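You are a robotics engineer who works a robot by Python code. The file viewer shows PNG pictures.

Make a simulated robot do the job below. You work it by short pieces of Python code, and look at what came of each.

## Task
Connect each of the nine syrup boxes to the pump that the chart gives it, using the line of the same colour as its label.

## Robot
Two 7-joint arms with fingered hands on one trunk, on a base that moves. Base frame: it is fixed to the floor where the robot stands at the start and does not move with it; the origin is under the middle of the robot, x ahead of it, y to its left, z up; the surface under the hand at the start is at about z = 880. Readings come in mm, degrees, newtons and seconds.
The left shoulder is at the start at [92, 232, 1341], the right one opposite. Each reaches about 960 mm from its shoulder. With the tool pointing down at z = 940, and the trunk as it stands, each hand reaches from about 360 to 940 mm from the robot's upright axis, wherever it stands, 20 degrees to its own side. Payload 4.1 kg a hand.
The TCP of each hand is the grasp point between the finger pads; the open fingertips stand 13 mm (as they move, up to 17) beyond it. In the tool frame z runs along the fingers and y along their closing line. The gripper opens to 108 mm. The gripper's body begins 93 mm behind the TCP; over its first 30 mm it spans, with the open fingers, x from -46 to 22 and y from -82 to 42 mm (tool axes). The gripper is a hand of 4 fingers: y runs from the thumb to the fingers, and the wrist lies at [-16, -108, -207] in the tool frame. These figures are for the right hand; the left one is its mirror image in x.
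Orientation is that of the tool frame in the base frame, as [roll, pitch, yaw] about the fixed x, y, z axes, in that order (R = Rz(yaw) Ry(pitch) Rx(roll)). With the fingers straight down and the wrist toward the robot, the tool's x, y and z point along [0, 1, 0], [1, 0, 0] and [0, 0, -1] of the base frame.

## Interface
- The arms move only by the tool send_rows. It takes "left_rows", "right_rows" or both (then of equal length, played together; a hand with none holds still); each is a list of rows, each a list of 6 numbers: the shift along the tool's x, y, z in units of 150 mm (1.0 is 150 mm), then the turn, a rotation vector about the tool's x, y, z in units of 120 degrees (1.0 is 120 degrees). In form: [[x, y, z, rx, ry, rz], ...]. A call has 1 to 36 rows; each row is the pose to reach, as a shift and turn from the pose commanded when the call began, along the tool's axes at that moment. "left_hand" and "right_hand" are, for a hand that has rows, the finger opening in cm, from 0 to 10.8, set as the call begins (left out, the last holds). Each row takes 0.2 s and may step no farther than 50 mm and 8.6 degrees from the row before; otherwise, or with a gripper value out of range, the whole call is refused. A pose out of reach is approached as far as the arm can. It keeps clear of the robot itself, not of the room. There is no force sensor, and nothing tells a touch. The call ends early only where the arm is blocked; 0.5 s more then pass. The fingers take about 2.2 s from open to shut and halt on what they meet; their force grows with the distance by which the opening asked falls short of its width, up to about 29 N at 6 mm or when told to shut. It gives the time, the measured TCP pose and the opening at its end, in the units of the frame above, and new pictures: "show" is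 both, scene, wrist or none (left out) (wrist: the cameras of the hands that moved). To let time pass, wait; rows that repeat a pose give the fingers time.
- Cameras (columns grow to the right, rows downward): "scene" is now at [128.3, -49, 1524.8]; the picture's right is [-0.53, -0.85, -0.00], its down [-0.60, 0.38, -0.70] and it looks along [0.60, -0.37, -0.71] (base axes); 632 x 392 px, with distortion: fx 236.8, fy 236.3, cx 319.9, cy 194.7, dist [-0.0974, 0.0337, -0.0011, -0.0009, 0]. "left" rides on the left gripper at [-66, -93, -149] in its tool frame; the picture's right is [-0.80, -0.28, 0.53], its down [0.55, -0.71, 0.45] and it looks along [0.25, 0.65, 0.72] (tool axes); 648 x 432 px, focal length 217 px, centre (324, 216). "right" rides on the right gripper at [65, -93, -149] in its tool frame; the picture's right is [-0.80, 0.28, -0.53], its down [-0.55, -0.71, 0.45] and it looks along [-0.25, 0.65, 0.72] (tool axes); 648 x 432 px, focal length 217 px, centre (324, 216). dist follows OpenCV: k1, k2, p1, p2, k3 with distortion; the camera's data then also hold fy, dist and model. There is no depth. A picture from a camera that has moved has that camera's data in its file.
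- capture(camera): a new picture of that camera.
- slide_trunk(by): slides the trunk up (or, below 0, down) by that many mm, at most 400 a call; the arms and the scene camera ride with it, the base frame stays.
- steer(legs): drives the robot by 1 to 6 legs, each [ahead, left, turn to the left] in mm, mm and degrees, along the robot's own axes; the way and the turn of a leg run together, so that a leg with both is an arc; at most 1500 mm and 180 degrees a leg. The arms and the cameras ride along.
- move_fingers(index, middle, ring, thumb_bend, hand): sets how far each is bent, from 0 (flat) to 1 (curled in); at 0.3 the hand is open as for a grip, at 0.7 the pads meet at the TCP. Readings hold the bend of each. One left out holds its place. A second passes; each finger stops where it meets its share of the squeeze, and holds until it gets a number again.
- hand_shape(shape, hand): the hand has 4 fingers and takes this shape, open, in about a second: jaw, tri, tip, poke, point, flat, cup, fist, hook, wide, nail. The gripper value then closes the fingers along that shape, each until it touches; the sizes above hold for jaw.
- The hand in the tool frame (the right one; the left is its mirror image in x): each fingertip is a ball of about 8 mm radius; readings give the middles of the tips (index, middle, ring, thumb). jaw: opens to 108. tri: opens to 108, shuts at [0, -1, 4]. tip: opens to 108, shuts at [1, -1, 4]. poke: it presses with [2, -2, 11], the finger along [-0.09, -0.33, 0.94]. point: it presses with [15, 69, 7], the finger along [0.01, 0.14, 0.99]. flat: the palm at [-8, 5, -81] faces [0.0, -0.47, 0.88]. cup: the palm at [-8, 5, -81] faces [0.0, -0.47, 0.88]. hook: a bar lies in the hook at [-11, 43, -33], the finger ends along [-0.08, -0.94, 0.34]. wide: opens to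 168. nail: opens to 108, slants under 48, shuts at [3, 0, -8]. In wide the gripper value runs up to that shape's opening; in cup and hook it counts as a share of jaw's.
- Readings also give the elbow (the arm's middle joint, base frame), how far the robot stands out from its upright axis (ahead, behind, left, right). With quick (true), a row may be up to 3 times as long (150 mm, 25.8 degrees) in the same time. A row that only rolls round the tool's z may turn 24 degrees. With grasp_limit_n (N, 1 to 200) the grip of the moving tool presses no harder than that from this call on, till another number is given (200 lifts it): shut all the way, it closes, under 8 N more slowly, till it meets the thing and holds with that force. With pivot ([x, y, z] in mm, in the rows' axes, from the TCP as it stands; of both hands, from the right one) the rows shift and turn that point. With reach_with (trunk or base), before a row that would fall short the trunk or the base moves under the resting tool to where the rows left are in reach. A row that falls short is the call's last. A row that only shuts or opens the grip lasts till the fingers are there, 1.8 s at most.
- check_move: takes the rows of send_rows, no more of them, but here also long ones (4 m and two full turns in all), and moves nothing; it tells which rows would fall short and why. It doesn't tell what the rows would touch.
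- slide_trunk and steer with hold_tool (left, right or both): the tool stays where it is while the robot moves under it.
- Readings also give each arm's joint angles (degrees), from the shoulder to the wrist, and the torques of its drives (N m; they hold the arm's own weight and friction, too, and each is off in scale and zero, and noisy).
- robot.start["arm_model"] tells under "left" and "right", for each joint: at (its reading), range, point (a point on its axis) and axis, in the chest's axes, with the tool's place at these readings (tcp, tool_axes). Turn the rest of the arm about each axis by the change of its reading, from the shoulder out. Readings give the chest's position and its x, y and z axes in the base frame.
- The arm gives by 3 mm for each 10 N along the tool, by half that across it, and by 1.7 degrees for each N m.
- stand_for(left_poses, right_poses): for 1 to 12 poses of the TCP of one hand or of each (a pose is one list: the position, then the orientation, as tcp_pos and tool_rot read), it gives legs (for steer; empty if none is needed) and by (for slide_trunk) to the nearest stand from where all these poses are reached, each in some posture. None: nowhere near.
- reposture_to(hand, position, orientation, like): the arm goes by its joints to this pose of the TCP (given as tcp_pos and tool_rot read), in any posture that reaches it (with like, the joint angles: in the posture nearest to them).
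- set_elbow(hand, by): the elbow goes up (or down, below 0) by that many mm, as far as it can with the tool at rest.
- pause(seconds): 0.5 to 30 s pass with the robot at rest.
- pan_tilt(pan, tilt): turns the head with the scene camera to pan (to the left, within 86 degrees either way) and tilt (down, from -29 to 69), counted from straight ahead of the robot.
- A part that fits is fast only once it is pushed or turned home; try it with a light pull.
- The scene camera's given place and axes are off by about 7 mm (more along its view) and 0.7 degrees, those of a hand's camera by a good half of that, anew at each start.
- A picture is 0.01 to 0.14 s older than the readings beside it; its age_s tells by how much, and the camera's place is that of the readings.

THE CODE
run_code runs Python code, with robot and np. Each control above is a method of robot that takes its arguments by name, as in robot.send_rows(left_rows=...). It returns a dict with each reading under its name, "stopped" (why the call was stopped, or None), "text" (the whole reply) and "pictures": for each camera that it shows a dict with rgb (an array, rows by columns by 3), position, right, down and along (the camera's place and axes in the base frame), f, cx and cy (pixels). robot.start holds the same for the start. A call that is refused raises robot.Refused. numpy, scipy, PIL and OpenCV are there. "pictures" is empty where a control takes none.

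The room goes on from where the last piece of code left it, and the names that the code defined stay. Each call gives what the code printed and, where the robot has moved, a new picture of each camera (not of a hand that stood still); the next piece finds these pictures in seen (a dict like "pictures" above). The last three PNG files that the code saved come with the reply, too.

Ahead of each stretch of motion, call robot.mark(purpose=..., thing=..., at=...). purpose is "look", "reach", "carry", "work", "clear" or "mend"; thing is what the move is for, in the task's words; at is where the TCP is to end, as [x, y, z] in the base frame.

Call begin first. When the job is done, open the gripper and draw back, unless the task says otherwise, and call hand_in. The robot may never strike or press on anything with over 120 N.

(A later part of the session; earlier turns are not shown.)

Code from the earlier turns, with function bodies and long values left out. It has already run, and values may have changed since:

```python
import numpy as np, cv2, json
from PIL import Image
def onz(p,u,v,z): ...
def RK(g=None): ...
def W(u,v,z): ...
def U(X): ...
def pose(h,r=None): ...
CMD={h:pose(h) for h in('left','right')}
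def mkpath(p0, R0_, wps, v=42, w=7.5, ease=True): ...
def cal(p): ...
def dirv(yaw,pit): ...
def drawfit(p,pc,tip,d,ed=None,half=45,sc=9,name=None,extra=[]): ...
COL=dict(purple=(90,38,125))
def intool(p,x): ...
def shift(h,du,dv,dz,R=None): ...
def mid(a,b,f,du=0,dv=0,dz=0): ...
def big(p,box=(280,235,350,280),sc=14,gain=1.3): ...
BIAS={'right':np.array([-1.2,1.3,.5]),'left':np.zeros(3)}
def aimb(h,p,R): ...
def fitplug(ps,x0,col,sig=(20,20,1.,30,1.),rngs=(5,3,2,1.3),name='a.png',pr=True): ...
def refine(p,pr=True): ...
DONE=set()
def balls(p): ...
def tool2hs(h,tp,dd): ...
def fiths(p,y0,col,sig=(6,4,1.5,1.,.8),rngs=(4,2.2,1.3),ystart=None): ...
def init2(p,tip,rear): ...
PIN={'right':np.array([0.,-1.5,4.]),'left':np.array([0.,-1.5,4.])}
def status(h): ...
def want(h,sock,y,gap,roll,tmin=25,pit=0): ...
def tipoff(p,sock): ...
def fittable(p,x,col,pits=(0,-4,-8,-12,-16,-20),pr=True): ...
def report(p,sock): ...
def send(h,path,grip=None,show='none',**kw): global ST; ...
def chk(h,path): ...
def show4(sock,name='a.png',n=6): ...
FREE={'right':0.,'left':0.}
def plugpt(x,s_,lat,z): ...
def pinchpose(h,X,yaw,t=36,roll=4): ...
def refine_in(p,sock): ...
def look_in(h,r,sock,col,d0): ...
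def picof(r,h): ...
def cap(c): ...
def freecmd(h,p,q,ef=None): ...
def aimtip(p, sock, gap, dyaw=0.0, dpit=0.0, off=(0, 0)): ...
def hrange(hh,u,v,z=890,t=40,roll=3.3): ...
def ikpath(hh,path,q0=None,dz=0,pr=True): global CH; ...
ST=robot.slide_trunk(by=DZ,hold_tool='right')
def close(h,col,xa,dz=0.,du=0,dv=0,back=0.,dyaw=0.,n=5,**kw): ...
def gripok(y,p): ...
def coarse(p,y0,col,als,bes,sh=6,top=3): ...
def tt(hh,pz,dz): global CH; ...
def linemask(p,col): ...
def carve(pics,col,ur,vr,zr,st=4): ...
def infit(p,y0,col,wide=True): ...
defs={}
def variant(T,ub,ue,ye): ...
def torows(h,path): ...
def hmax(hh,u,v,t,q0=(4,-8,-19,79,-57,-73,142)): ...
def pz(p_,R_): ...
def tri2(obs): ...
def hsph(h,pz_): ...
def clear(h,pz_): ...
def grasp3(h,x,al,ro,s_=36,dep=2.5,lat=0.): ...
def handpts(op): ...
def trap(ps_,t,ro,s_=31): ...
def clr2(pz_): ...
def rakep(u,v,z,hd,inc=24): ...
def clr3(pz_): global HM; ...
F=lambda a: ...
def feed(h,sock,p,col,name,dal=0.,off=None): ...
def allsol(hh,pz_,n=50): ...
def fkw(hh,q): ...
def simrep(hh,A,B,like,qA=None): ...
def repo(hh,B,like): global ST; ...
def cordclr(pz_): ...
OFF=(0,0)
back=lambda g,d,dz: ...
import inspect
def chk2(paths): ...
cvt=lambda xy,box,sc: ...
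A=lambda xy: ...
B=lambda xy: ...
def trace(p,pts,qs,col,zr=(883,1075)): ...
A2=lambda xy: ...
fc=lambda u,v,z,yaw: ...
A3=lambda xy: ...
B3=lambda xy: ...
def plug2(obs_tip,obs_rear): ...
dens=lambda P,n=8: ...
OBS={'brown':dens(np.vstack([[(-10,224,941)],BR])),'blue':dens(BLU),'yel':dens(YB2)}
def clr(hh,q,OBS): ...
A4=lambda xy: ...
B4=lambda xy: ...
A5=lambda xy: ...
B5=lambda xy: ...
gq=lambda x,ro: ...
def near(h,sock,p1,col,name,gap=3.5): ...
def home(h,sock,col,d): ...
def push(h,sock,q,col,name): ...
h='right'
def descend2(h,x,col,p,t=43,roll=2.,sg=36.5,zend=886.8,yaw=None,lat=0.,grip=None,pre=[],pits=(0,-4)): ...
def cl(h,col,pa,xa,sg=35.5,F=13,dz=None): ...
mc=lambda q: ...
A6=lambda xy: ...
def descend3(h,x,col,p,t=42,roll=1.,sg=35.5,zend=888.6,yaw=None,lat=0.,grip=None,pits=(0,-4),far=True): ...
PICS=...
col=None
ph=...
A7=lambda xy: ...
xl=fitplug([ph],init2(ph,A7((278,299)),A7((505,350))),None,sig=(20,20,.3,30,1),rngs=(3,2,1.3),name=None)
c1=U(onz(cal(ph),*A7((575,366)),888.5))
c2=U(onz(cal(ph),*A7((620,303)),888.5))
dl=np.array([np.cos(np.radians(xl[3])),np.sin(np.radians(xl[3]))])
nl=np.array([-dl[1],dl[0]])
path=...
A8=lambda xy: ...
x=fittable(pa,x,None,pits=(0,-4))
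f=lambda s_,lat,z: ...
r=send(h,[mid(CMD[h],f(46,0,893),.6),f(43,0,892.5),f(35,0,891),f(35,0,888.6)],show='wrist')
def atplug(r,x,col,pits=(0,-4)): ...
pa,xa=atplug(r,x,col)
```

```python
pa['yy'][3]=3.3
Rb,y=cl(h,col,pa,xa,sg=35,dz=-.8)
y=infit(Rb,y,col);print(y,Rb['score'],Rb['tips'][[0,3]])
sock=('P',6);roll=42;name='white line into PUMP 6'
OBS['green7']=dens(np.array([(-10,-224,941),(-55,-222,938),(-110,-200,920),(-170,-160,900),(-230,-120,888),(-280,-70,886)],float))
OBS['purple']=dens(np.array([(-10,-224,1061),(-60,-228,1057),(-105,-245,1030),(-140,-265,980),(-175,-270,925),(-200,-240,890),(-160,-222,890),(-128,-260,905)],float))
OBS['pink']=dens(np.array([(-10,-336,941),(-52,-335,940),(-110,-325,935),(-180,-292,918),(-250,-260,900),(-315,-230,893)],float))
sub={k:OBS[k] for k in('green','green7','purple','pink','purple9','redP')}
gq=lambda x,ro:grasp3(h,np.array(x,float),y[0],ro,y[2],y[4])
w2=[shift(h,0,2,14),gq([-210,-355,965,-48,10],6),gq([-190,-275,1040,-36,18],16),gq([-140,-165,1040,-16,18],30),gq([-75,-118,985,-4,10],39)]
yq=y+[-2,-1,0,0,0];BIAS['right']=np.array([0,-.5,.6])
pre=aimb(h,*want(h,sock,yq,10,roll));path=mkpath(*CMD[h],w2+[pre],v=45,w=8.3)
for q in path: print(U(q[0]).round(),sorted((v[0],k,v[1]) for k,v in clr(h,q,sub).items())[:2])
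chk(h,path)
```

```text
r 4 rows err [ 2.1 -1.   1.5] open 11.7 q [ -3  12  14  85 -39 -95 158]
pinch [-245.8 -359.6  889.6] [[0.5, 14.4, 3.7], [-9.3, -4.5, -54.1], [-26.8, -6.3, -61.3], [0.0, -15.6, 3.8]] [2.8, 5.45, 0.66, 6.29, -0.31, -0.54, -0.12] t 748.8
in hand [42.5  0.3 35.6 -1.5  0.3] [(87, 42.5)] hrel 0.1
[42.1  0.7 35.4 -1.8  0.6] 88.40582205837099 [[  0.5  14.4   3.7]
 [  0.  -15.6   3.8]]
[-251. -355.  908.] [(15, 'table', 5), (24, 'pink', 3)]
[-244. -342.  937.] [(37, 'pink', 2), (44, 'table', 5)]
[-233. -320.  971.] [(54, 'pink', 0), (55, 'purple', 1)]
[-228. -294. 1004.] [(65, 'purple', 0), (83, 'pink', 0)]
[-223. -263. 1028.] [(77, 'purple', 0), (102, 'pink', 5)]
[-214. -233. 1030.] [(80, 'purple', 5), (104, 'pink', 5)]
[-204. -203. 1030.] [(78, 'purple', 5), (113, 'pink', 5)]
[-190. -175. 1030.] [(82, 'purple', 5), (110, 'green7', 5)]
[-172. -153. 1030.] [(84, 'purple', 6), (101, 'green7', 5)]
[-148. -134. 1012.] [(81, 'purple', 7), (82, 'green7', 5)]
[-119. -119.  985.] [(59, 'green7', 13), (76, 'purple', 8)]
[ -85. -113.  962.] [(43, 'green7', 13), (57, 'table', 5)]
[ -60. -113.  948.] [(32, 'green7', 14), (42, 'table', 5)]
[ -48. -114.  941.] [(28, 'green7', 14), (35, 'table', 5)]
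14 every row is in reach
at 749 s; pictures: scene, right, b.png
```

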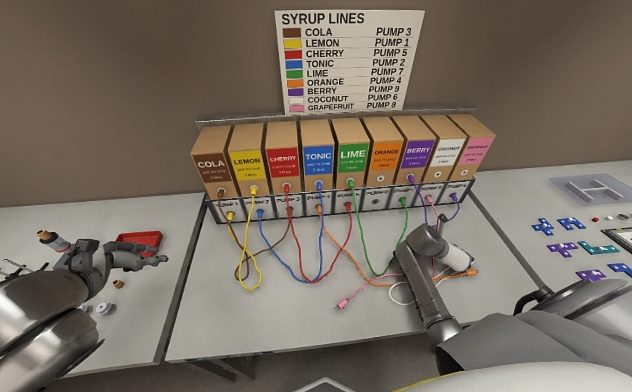

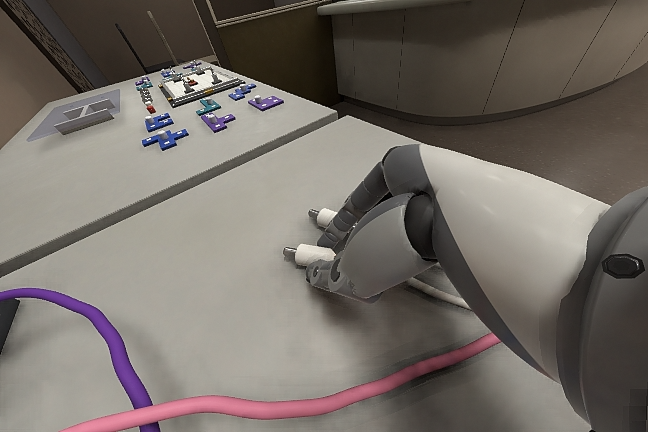

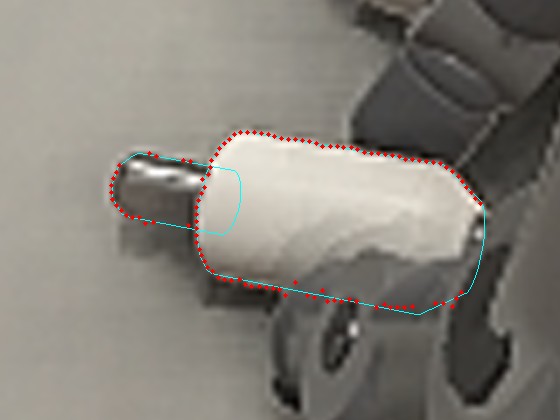

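```python
w2=[shift(h,-2,0,14),gq([-255,-382,955,-60,10],3),gq([-272,-345,1025,-62,22],8),gq([-225,-265,1062,-42,24],18),gq([-145,-165,1045,-16,19],30),gq([-75,-118,985,-4,10],39)]
path=mkpath(*CMD[h],w2+[pre],v=46,w=8.4);print([mc(q) for q in path])
def arrive(h,sock,path,yq,col,name):
    global PICS
    robot.mark(purpose='carry',thing=name,at=list(map(float,path[-1][0])))
    r=send(h,path,show='wrist');p1=picof(r,h);refine(p1);FREE[h]=((pose(h)[0]-CMD[h][0])@RK()[1])[0]*.6;infit(p1,yq,col);PICS=[p1];report(p1,sock);print(p1['tips'][[0,3]].tolist());show4(sock);return p1
if chk(h,path): p1=arrive(h,sock,path,yq,col,name)
```

```text
[15, 39, 68, 95, 111, 119, 120, 116, 108, 98, 91, 88, 82, 60, 43, 32, 28]
17 every row is in reach
r 17 rows err [ 0.6  0.2 -1.9] open 9.5 q [  4  22   1  99  10 -73 136]
sockets P6 B6 v [-0.22, 0.8, 0.18, -0.0, -0.04, -0.03]
t 752.8 y [39.6  0.2 35.2 -2.3  0.5] score [(90, 39.6)] tip off [-8.6  1.3 -1.9] [-0.6  0.6]
[[0.7, 14.2, 5.1], [0.9, -14.5, 3.4]]
at 753 s; pictures: scene, right, a.png
```

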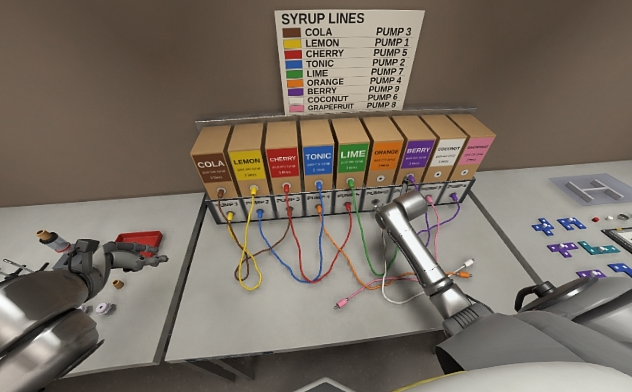

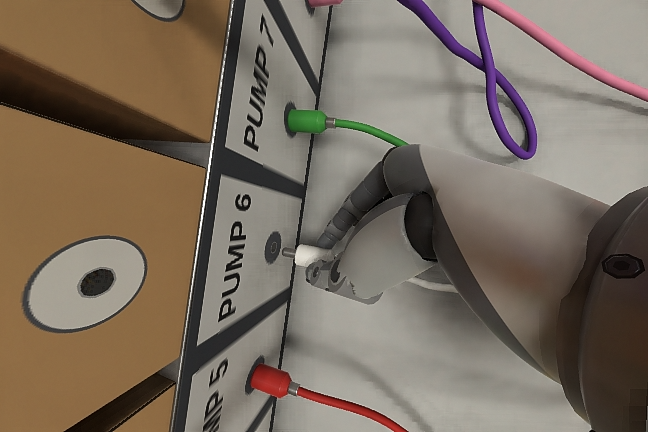

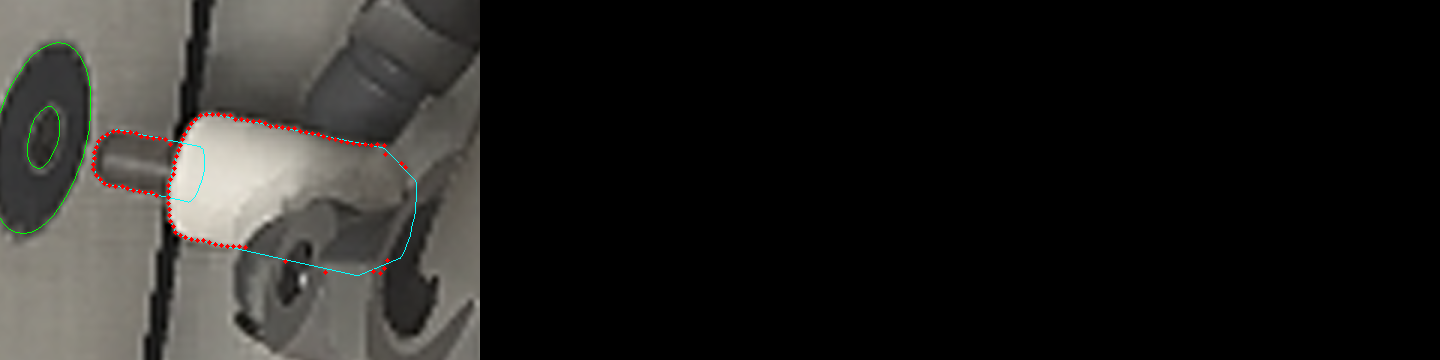

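```python
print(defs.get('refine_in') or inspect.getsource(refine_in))
def near(h,sock,p1,col,name,gap=4.5):
    o,an=tipoff(p1,sock);ay=-np.clip(an[0],-6,6)*(abs(an[0])>2.5);ap=-np.clip(an[1],-6,6)*(abs(an[1])>2.5)
    f=lambda g:aimtip(p1,sock,g,ay,ap,OFF)
    robot.mark(purpose='work',thing=name,at=list(map(float,f(-14.5)[0])))
    r=send(h,([f((gap-o[0])/2)] if -o[0]-gap>5 or max(abs(ay),abs(ap))>3 else [])+[f(gap)],show='wrist');q=picof(r,h);refine_in(q,sock);infit(q,p1['y'],col,False);PICS.append(q);report(q,sock);print(q.get('v'));return q
q=near(h,sock,p1,col,name);show4(sock)
```

```text
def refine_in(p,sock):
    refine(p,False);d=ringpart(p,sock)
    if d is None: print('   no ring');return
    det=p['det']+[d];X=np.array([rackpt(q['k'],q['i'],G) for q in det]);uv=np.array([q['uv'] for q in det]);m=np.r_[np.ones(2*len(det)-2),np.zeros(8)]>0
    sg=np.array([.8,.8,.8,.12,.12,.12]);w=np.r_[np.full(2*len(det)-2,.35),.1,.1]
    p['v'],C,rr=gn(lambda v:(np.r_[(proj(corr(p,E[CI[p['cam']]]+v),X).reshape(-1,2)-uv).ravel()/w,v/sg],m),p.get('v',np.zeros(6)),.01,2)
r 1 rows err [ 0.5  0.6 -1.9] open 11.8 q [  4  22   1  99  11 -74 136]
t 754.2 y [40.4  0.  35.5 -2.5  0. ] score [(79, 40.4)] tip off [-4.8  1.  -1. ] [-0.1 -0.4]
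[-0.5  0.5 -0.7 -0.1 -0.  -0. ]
at 755 s; pictures: scene, right, a.png
```

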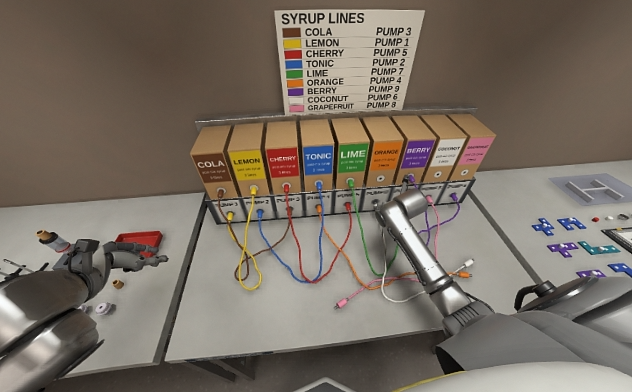

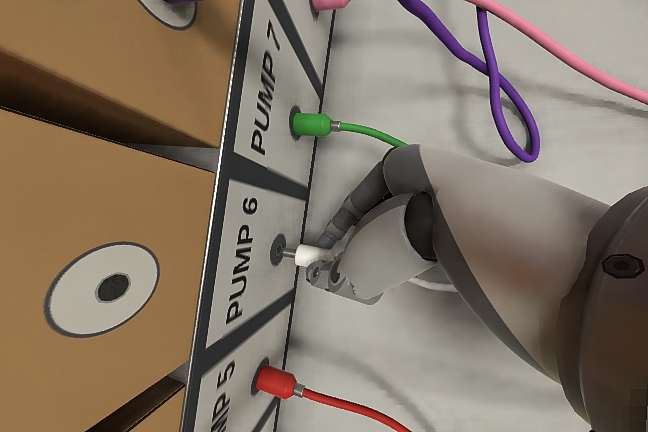

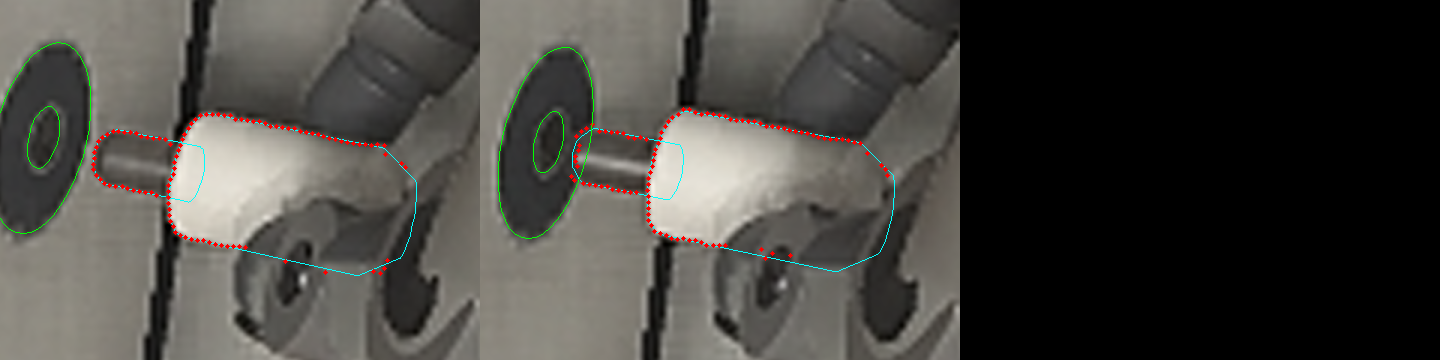

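```python
print(push(h,sock,q,col,name));show4(sock)
```

```text
r 5 rows err [-3.   0.4 -0.4] open 10.6 q [  6  23   1  97  11 -74 135]
   depth ('P', 6) [-0.2  0.1  0.2  0.2  0.3] sd 0.44 score 49
   torq6 2.6
MISS
r 2 rows err [ 0.2 -1.   0.5] open 10.7 q [  4  23   1  99  11 -74 136]
sockets P6 B6 v [-0.41, 0.83, 0.07, -0.01, -0.06, -0.02]
t 757.1 y [33.1 -4.8 31.5 -3.2 -0.7] score [(75, 32.8), (76, 33.1), (75, 33.3)] tip off [-8.1 -0.8  6.5] [-1.3  8.3]
False
at 757 s; pictures: scene, a.png
```

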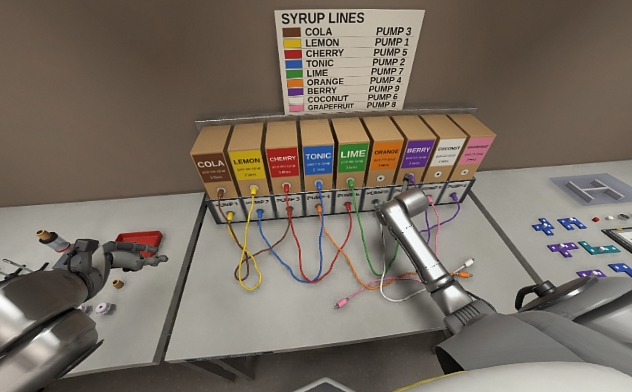

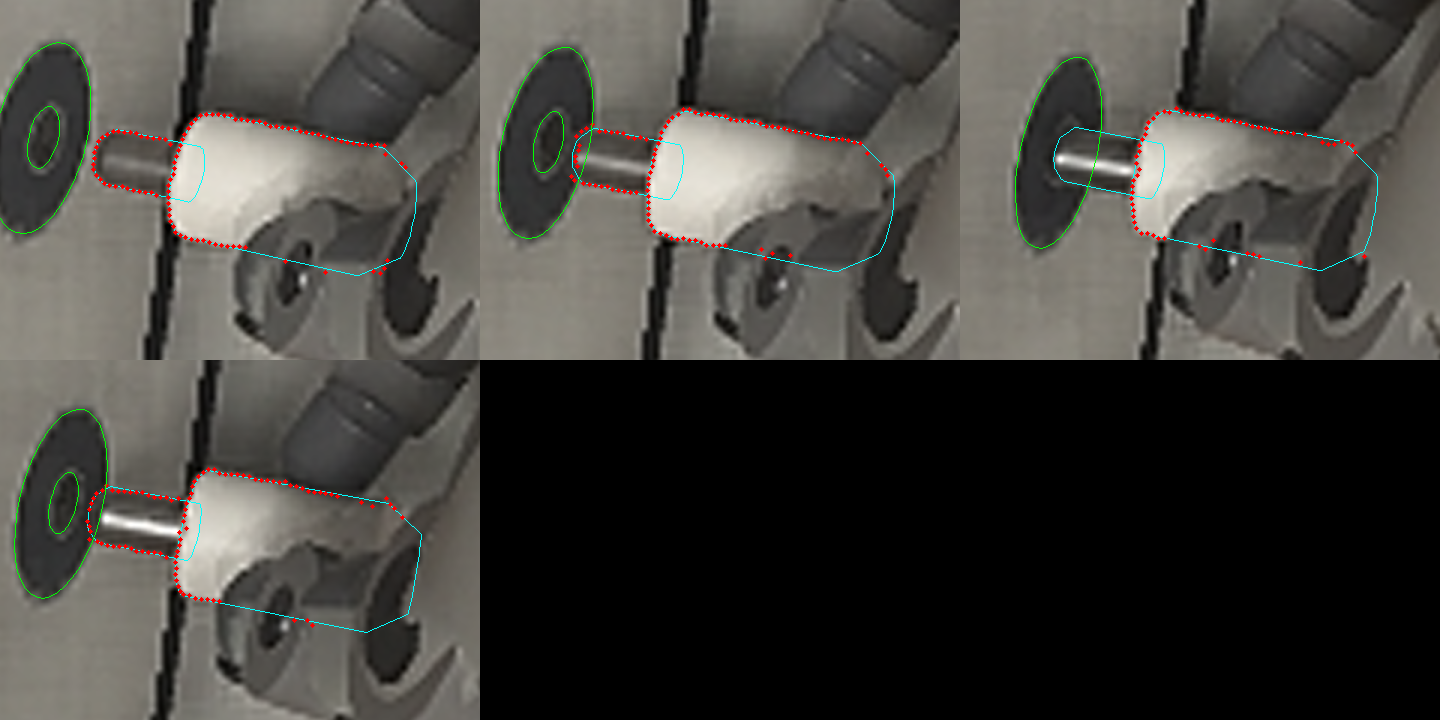

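```python
for q in PICS:
    if 'y' not in q: continue
    m=q['tips'][[0,3],1].mean();y0=q['y'].copy();out=[]
    for c_ in(-2,-1,0,1):
        yy=y0.copy();d_=m+c_-yy[3];yy[3]=m+c_;yy[4]-=d_*1.64;qq=dict(q);yf=fiths(qq,yy,col,[6,5,3,.1,2.]);out.append((c_,np.round(yf,1).tolist(),round(qq['score']),tipoff(qq,sock)[0].round(1).tolist()))
    print(q['tips'][[0,3]].tolist());[print('   ',o) for o in out]
pa=cap('right');Image.fromarray(np.hstack([big(PICS[-1],(265,225,355,295),10,1.5),big(pa,(265,225,355,295),10,1.5)])).save('a.png')
```

```text
[[0.7, 14.2, 5.1], [0.9, -14.5, 3.4]]
    (-2, [39.4, 0.3, 35.4, -2.1, 0.0], 91, [-8.4, 1.3, -2.3])
    (-1, [39.3, -0.4, 36.0, -1.2, -1.2], 92, [-7.8, 1.6, -3.6])
    (0, [38.9, -0.7, 36.7, -0.2, -2.9], 90, [-7.0, 2.0, -5.1])
    (1, [38.4, -1.2, 37.4, 0.8, -4.5], 89, [-6.3, 2.3, -6.5])
[[0.7, 14.4, 3.6], [-0.7, -15.2, 3.5]]
    (-2, [42.3, 1.1, 35.6, -2.4, -0.1], 83, [-4.7, 1.3, -2.5])
    (-1, [41.9, 0.4, 36.4, -1.4, -1.6], 82, [-4.0, 1.7, -3.8])
    (0, [41.5, 0.1, 37.1, -0.4, -3.2], 81, [-3.3, 2.0, -5.4])
    (1, [41.3, -0.4, 37.8, 0.6, -4.6], 82, [-2.6, 2.4, -6.8])
[[1.3, 13.6, 4.5], [0.6, -14.5, 2.8]]
    (-2, [33.2, -5.4, 31.9, -2.4, -1.7], 76, [-7.6, -0.4, 5.5])
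    (-1, [31.5, -5.5, 32.4, -1.5, -3.8], 74, [-6.9, -0.3, 4.1])
    (0, [31.3, -5.9, 32.8, -0.5, -5.5], 75, [-6.2, 0.0, 2.6])
    (1, [30.4, -6.3, 33.3, 0.5, -7.3], 75, [-5.5, 0.3, 1.2])
at 757 s; pictures: a.png
```

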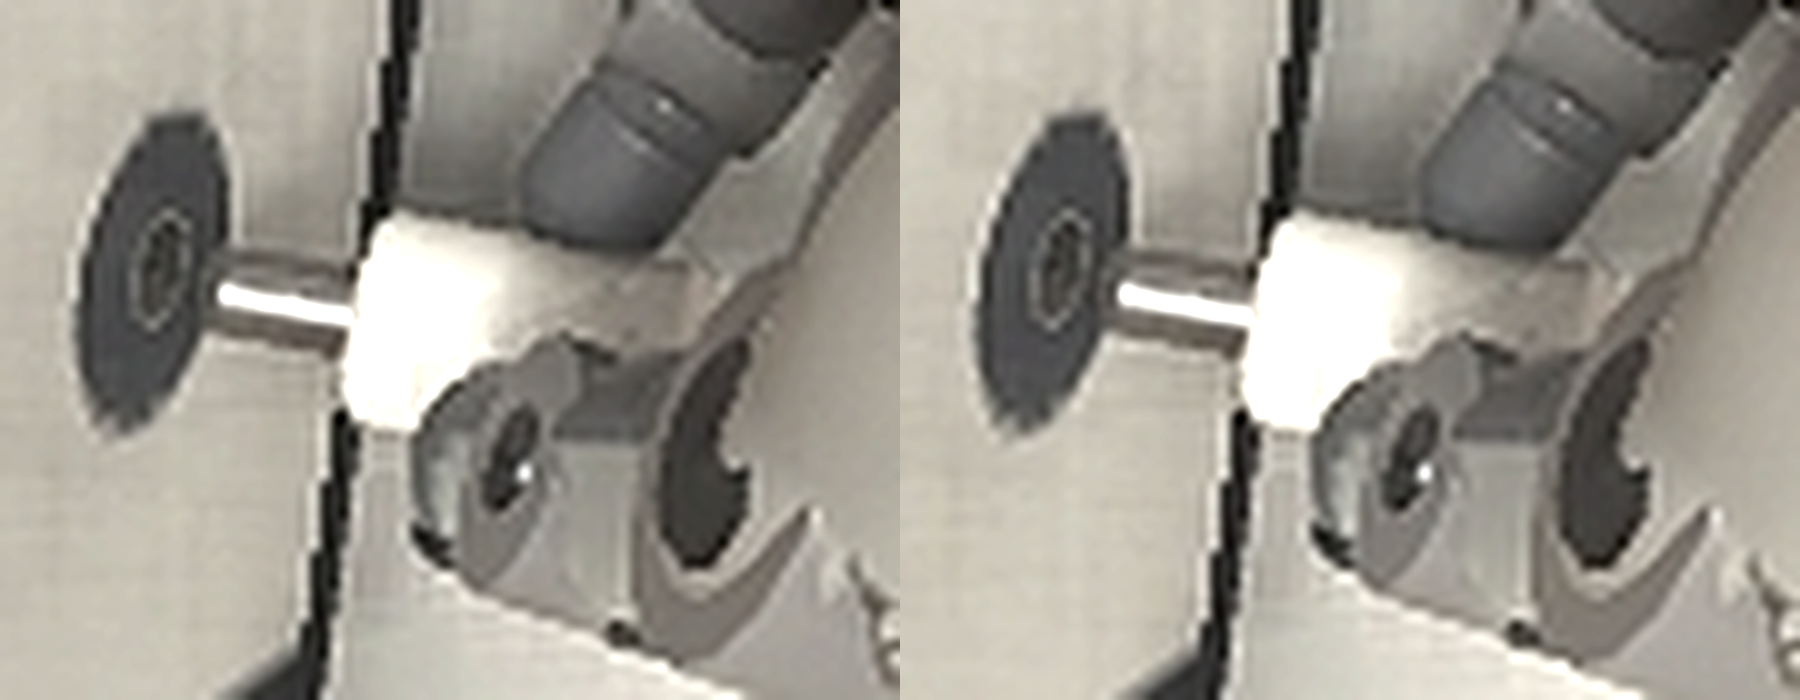

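```python
q=PICS[-1];yy=np.array([31.4,-5.7,32.6,-1.25,-4.1]);q['y']=fiths(q,yy,col,[2,3,3,.05,1.]);o,an=tipoff(q,sock);print(q['y'],o,an)
f=lambda g,k=1:aimtip(q,sock,g,-an[0]*k,-min(an[1],7.5)*k,(0,0))
robot.mark(purpose='work',thing=name,at=list(map(float,f(-14)[0])))
r=send(h,[mid(CMD[h],f(5),.55),f(4),f(2.5),f(.5),f(-2),f(-5),f(-7.5)],show='wrist');DONE.add(sock);p3,d=look_in(h,r,sock,col,(1,7));print(p3['tips'][[0,3]].tolist())
if d>3.5 and p3['dscore']>22 and p3['tips'][0,1]-p3['tips'][3,1]>20: print(home(h,sock,col,d))
show4(sock)
```

```text
[31.9 -6.2 32.4 -1.2 -3.7] [-6.9 -0.2  4.2] [-1.  10.1]
r 7 rows err [ 0.3 -1.7 -0.6] open 10.2 q [ 10  25   1  95  16 -82 134]
   depth ('P', 6) [ 4.1 -0.1  0.1  2.1  0.5] sd 0.3 score 38
   torq6 1.2
[[1.3, 13.6, 4.5], [0.6, -14.5, 2.8]]
r 3 rows err [-2.2 -7.7  6.9] open 6.7 q [ 12  26   1  92  17 -82 133]
   depth ('P', 6) [12.3  0.2 -0.1  3.4  4.6] sd 0.32 score 10
   torq6 1.18
False
at 760 s; pictures: scene, right, a.png
```

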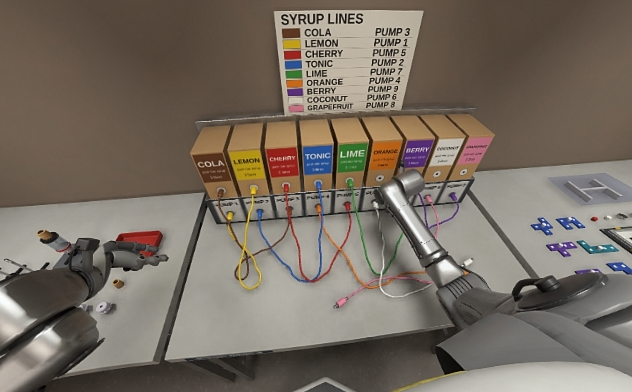

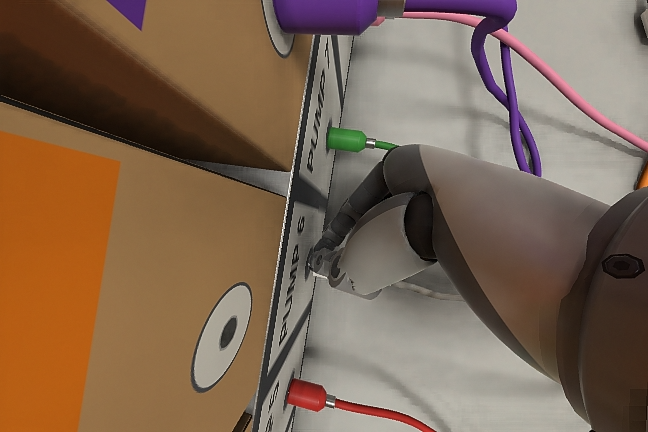

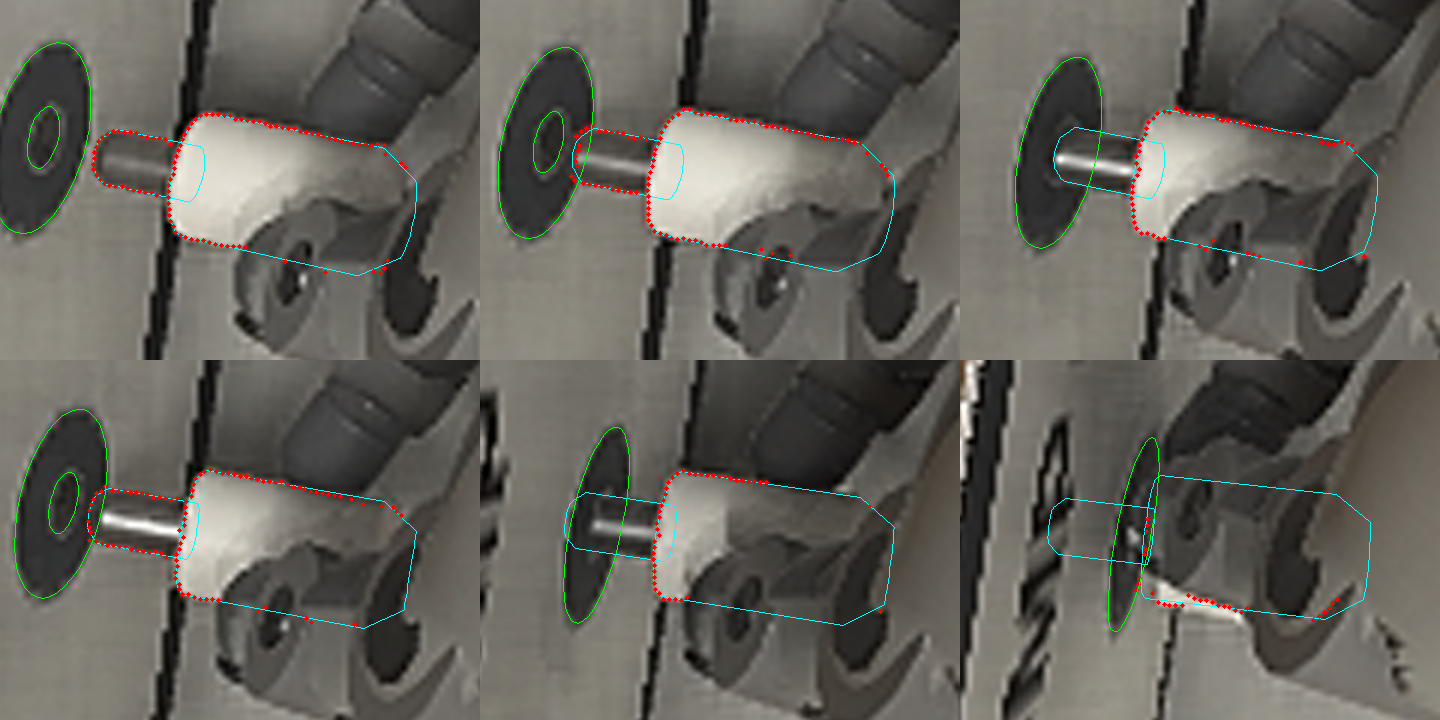

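```python
import inspect
print(type(defs))
try:
    print(list(defs.keys()))
except Exception as e:
    print(e)
print(CMD['right'])
print(pose('right') if callable(pose) else None)
```

```text
<class 'dict'>
['save', 'ray', 'onz', 'proj', 'tri', 'c3', 'corr', 'rackpt', 'res', 'c10', 'fk', 'ik', 'Rz', 'gripR', 'Rx', 'RK', 'W', 'U', 'topview', 'ikw', 't_', 'pose', 'mkpath', 'torows', 'check', 'send', 'go', 'cap', 'GR', 'tcp_for', 'samp', 'gray', 'ringfit', 'cal', 'detect', 'BA', 'pieces', 'rgbs', 'sampc', 'hullpts', 'inside', 'chroma', 'edges', 'eres', 'dirv', 'drawfit', 'fitplug', 'aim', 'grasp_pose', 'intool', 'toolpt', 'shift', 'balls', 'crop', 'minrot', 'ins_pose', 'up', 'mid', 'fromtool', 'fithand', 'fitscore', 'fithand2', 'big', 'pitchscan', 'lt', 'aimb', 'ctr', 'refine', 'ontable', 'rob', 'ringfast', 'gn', 'ddof', 'hs2tool', 'tool2hs', 'toolcam', 'fiths', 'fitbest', 'init2', 'status', 'picof', 'truepose', 'want', 'tocmd', 'tipoff', 'showhs', 'report', 'steps', 'fittable', 'scan', 'show4', 'insert', 'finish', 'look_in', 'release', 'close', 'wp', 'pull', 'depthfit', 'showd', 'resetcmd', 'chk', 'hover', 'descend', 'pushin', 'home', 'colprob', 'coarse', 'fitglobal', 'retilt', 'c5', 'rel', 'plugpt', 'idxpose', 'xinit', 'pinchpose', 'lookat', 'settle', 'ringpart', 'refine_in', 'letgo', 'depth2', 'side', 'send2', 'chk2', 'freecmd', 'collect', 'fixtool', 'aimtip', 'infit', 'feed', 'lineup', 'zoomrow', 'bfit', 'gripok', 'cl', 'hrange', 'ikpath', 'tt', 'linemask', 'carve']
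(array([ 639.8, -469.9,  944.5]), array([[ 0.7, -0.3,  0.7],
       [-0.6, -0.7,  0.4],
       [ 0.4, -0.7, -0.6]]))
(array([ 635.7, -476.8,  951.4]), array([[ 0.7, -0.3,  0.7],
       [-0.6, -0.7,  0.4],
       [ 0.4, -0.7, -0.7]]))
at 760 s; pictures: none, as the robot has not moved
```

```python
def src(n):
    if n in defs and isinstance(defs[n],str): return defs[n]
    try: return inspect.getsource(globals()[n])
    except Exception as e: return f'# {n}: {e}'
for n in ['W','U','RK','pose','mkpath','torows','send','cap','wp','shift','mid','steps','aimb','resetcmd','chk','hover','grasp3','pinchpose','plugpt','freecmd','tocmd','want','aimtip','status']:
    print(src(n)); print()
```

```text
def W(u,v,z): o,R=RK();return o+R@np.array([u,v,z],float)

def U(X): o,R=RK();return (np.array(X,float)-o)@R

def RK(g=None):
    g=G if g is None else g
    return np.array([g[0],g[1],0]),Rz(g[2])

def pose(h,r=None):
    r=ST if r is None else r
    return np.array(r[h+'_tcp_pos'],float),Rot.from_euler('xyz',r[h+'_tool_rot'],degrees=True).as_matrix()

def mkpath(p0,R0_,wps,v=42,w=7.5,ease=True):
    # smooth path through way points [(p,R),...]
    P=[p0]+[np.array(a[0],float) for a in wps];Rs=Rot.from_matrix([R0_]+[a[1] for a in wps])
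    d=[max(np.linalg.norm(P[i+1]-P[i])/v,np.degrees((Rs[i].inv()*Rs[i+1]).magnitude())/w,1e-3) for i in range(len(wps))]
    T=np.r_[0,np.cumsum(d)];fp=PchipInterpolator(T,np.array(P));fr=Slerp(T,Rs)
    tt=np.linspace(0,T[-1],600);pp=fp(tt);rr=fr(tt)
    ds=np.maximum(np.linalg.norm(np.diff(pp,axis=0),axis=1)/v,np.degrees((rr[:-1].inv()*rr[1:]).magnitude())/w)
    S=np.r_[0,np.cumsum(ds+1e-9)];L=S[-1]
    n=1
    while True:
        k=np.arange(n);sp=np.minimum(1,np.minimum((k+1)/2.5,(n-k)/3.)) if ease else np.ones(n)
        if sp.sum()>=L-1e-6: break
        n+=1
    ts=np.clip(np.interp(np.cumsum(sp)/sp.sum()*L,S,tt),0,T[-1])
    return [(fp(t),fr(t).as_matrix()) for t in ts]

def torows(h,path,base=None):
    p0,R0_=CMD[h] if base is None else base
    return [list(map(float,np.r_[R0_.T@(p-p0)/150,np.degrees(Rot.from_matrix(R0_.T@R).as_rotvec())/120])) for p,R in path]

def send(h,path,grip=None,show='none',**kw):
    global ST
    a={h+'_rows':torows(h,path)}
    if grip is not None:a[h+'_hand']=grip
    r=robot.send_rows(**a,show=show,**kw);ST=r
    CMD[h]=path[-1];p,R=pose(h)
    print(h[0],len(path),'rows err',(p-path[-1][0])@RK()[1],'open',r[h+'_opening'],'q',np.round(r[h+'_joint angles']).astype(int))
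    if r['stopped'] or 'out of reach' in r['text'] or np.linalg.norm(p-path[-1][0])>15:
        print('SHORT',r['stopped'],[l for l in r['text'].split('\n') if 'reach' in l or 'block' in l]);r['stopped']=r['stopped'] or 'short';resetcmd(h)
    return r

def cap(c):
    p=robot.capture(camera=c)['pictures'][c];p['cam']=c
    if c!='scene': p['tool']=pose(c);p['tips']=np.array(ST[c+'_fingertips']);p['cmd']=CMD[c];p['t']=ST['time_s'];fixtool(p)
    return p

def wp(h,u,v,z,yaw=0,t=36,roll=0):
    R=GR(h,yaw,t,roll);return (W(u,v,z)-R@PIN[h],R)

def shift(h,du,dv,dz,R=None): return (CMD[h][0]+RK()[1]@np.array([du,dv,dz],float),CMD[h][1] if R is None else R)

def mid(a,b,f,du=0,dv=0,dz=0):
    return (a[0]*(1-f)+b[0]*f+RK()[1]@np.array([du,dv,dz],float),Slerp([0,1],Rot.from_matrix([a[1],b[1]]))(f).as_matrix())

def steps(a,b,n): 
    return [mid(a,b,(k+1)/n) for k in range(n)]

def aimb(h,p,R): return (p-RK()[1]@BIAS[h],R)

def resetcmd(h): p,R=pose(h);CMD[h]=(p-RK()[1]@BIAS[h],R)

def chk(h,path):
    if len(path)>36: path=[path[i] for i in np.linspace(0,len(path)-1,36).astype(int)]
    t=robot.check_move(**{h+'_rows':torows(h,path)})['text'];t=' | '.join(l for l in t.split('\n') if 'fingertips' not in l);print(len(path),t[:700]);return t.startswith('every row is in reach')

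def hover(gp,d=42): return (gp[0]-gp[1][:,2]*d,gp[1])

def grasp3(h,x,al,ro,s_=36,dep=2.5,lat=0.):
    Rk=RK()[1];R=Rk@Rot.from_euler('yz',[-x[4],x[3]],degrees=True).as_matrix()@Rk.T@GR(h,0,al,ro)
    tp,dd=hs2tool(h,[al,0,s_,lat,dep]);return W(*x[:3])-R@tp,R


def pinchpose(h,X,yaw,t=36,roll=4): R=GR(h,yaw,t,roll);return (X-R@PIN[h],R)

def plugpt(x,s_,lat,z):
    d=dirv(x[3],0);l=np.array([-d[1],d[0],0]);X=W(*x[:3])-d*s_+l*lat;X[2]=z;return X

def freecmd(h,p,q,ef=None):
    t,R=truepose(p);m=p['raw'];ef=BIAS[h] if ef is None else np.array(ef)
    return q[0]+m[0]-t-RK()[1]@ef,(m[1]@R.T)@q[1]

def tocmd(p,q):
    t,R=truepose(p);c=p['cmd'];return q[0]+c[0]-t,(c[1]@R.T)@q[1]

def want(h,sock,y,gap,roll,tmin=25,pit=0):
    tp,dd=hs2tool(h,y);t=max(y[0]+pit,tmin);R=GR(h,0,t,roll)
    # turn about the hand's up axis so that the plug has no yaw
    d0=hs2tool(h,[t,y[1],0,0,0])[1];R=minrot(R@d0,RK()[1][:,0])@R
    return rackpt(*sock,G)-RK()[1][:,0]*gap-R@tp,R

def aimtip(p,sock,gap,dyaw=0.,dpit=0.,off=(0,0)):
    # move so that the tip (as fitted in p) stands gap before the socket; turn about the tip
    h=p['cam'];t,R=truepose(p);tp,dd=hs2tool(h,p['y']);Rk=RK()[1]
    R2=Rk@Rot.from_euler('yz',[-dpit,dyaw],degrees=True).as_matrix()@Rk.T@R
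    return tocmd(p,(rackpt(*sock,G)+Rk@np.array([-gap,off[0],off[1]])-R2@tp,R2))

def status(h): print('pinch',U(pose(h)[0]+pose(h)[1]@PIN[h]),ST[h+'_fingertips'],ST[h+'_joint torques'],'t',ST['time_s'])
at 760 s; pictures: none, as the robot has not moved
```

```python
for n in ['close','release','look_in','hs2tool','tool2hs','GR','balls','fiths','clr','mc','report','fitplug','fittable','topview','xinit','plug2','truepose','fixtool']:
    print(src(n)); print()
pr_=cap('right');ps=cap('scene')
Image.fromarray(cv2.resize(pr_['rgb'],None,fx=2,fy=2,interpolation=cv2.INTER_LANCZOS4)).save('a.png')
Image.fromarray(big(pr_,(270,200,400,310),9,1.2)).save('b.png')
Image.fromarray(cv2.resize(ps['rgb'],None,fx=2,fy=2,interpolation=cv2.INTER_LANCZOS4)).save('c.png')
status('right');print(PIN, ST['right_opening'])
```

```text
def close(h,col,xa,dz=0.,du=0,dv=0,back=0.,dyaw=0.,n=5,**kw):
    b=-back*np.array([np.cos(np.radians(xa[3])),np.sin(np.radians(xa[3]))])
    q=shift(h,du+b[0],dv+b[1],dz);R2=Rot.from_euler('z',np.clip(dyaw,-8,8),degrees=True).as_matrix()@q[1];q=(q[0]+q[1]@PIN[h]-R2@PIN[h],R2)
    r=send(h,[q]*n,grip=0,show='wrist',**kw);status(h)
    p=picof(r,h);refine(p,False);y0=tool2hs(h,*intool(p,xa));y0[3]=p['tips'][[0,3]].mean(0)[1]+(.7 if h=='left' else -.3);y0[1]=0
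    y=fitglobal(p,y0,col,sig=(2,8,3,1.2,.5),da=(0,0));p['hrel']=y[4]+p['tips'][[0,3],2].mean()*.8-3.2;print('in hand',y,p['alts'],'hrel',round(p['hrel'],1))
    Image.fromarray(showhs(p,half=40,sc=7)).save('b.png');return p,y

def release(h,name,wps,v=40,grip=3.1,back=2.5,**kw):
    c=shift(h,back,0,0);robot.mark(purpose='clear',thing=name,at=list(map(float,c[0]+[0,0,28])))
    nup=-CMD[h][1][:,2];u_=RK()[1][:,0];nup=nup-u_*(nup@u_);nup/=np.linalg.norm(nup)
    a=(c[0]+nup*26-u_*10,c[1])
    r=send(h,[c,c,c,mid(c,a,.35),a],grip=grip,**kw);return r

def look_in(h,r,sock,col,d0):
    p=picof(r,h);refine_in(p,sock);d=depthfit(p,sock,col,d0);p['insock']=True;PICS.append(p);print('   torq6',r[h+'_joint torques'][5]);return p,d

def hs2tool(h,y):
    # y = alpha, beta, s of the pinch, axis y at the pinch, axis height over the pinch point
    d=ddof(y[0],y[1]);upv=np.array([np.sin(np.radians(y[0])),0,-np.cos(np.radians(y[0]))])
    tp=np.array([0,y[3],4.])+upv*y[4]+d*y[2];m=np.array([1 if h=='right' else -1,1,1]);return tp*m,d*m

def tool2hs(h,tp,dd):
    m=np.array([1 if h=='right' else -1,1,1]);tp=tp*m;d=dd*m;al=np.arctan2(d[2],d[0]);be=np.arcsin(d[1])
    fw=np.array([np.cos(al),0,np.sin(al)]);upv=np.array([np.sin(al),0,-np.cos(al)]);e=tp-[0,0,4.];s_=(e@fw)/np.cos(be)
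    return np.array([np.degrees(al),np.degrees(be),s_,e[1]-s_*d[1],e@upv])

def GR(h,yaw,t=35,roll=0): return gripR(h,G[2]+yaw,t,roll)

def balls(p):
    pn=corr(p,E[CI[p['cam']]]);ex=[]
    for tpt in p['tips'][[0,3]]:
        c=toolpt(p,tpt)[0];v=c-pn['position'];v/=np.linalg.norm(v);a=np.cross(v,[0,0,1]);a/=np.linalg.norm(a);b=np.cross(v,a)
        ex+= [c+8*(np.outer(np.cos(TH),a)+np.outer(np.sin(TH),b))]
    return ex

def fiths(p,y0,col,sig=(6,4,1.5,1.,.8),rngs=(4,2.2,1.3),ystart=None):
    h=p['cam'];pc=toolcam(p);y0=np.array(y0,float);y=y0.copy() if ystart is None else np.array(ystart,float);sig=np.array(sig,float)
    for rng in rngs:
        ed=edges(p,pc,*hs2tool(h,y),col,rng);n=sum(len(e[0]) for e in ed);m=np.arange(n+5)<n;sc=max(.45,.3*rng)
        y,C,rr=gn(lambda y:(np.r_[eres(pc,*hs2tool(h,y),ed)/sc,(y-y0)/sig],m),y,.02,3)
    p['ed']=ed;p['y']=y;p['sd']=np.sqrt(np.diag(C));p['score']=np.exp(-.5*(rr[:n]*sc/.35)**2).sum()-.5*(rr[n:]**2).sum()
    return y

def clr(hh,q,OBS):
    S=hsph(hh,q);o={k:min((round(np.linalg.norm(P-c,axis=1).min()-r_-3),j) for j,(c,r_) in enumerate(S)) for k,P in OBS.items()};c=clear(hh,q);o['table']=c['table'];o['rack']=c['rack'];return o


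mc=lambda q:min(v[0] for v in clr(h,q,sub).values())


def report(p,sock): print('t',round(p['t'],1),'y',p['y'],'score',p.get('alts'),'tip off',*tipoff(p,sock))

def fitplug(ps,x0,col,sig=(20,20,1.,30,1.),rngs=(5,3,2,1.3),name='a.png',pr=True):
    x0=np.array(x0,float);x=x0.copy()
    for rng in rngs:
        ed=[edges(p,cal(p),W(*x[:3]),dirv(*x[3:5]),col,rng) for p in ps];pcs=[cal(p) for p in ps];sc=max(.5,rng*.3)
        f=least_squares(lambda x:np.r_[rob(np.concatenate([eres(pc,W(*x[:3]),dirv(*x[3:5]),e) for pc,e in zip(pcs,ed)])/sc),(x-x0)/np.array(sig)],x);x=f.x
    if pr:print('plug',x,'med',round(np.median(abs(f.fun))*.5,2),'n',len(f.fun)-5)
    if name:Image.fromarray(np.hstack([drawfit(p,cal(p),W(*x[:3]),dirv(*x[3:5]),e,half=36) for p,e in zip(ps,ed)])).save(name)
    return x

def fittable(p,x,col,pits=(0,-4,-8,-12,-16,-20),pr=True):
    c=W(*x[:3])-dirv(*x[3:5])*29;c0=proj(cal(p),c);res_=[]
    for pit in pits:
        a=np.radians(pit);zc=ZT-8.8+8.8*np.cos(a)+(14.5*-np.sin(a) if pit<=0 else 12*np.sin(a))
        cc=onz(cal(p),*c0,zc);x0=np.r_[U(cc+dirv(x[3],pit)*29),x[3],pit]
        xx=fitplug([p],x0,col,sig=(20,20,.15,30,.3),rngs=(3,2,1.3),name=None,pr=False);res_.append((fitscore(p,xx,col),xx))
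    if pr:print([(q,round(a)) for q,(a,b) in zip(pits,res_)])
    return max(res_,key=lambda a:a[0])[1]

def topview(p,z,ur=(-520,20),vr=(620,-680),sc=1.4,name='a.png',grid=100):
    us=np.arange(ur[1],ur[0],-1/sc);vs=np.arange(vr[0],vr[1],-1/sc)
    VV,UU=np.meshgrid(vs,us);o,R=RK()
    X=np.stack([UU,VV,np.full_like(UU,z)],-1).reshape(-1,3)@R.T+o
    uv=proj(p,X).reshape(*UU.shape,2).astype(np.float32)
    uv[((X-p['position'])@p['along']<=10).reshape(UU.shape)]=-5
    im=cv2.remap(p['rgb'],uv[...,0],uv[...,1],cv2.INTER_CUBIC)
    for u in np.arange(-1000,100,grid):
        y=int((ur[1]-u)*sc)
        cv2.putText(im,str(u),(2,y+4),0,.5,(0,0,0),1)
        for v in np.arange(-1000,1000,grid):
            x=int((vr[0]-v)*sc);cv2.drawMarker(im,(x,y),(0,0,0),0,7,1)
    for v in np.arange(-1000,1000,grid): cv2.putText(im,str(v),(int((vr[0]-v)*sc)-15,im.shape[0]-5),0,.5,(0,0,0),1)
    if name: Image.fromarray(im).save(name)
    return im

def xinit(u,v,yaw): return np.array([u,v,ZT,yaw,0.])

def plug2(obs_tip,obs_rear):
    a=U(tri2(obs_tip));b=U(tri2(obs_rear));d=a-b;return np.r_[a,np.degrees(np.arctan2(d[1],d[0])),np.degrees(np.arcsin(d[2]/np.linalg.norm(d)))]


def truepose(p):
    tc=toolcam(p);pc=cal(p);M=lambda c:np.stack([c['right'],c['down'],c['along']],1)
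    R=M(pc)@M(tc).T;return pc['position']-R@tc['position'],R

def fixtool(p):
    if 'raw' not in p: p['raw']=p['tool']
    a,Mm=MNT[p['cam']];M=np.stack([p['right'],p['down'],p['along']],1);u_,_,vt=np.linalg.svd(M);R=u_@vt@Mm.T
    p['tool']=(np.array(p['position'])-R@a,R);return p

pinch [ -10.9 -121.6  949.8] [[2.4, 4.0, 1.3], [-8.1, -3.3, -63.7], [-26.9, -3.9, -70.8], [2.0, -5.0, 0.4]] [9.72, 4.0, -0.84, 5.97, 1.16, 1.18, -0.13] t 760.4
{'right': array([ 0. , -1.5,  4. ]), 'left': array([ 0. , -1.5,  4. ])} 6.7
at 760 s; pictures: a.png, b.png, c.png
```

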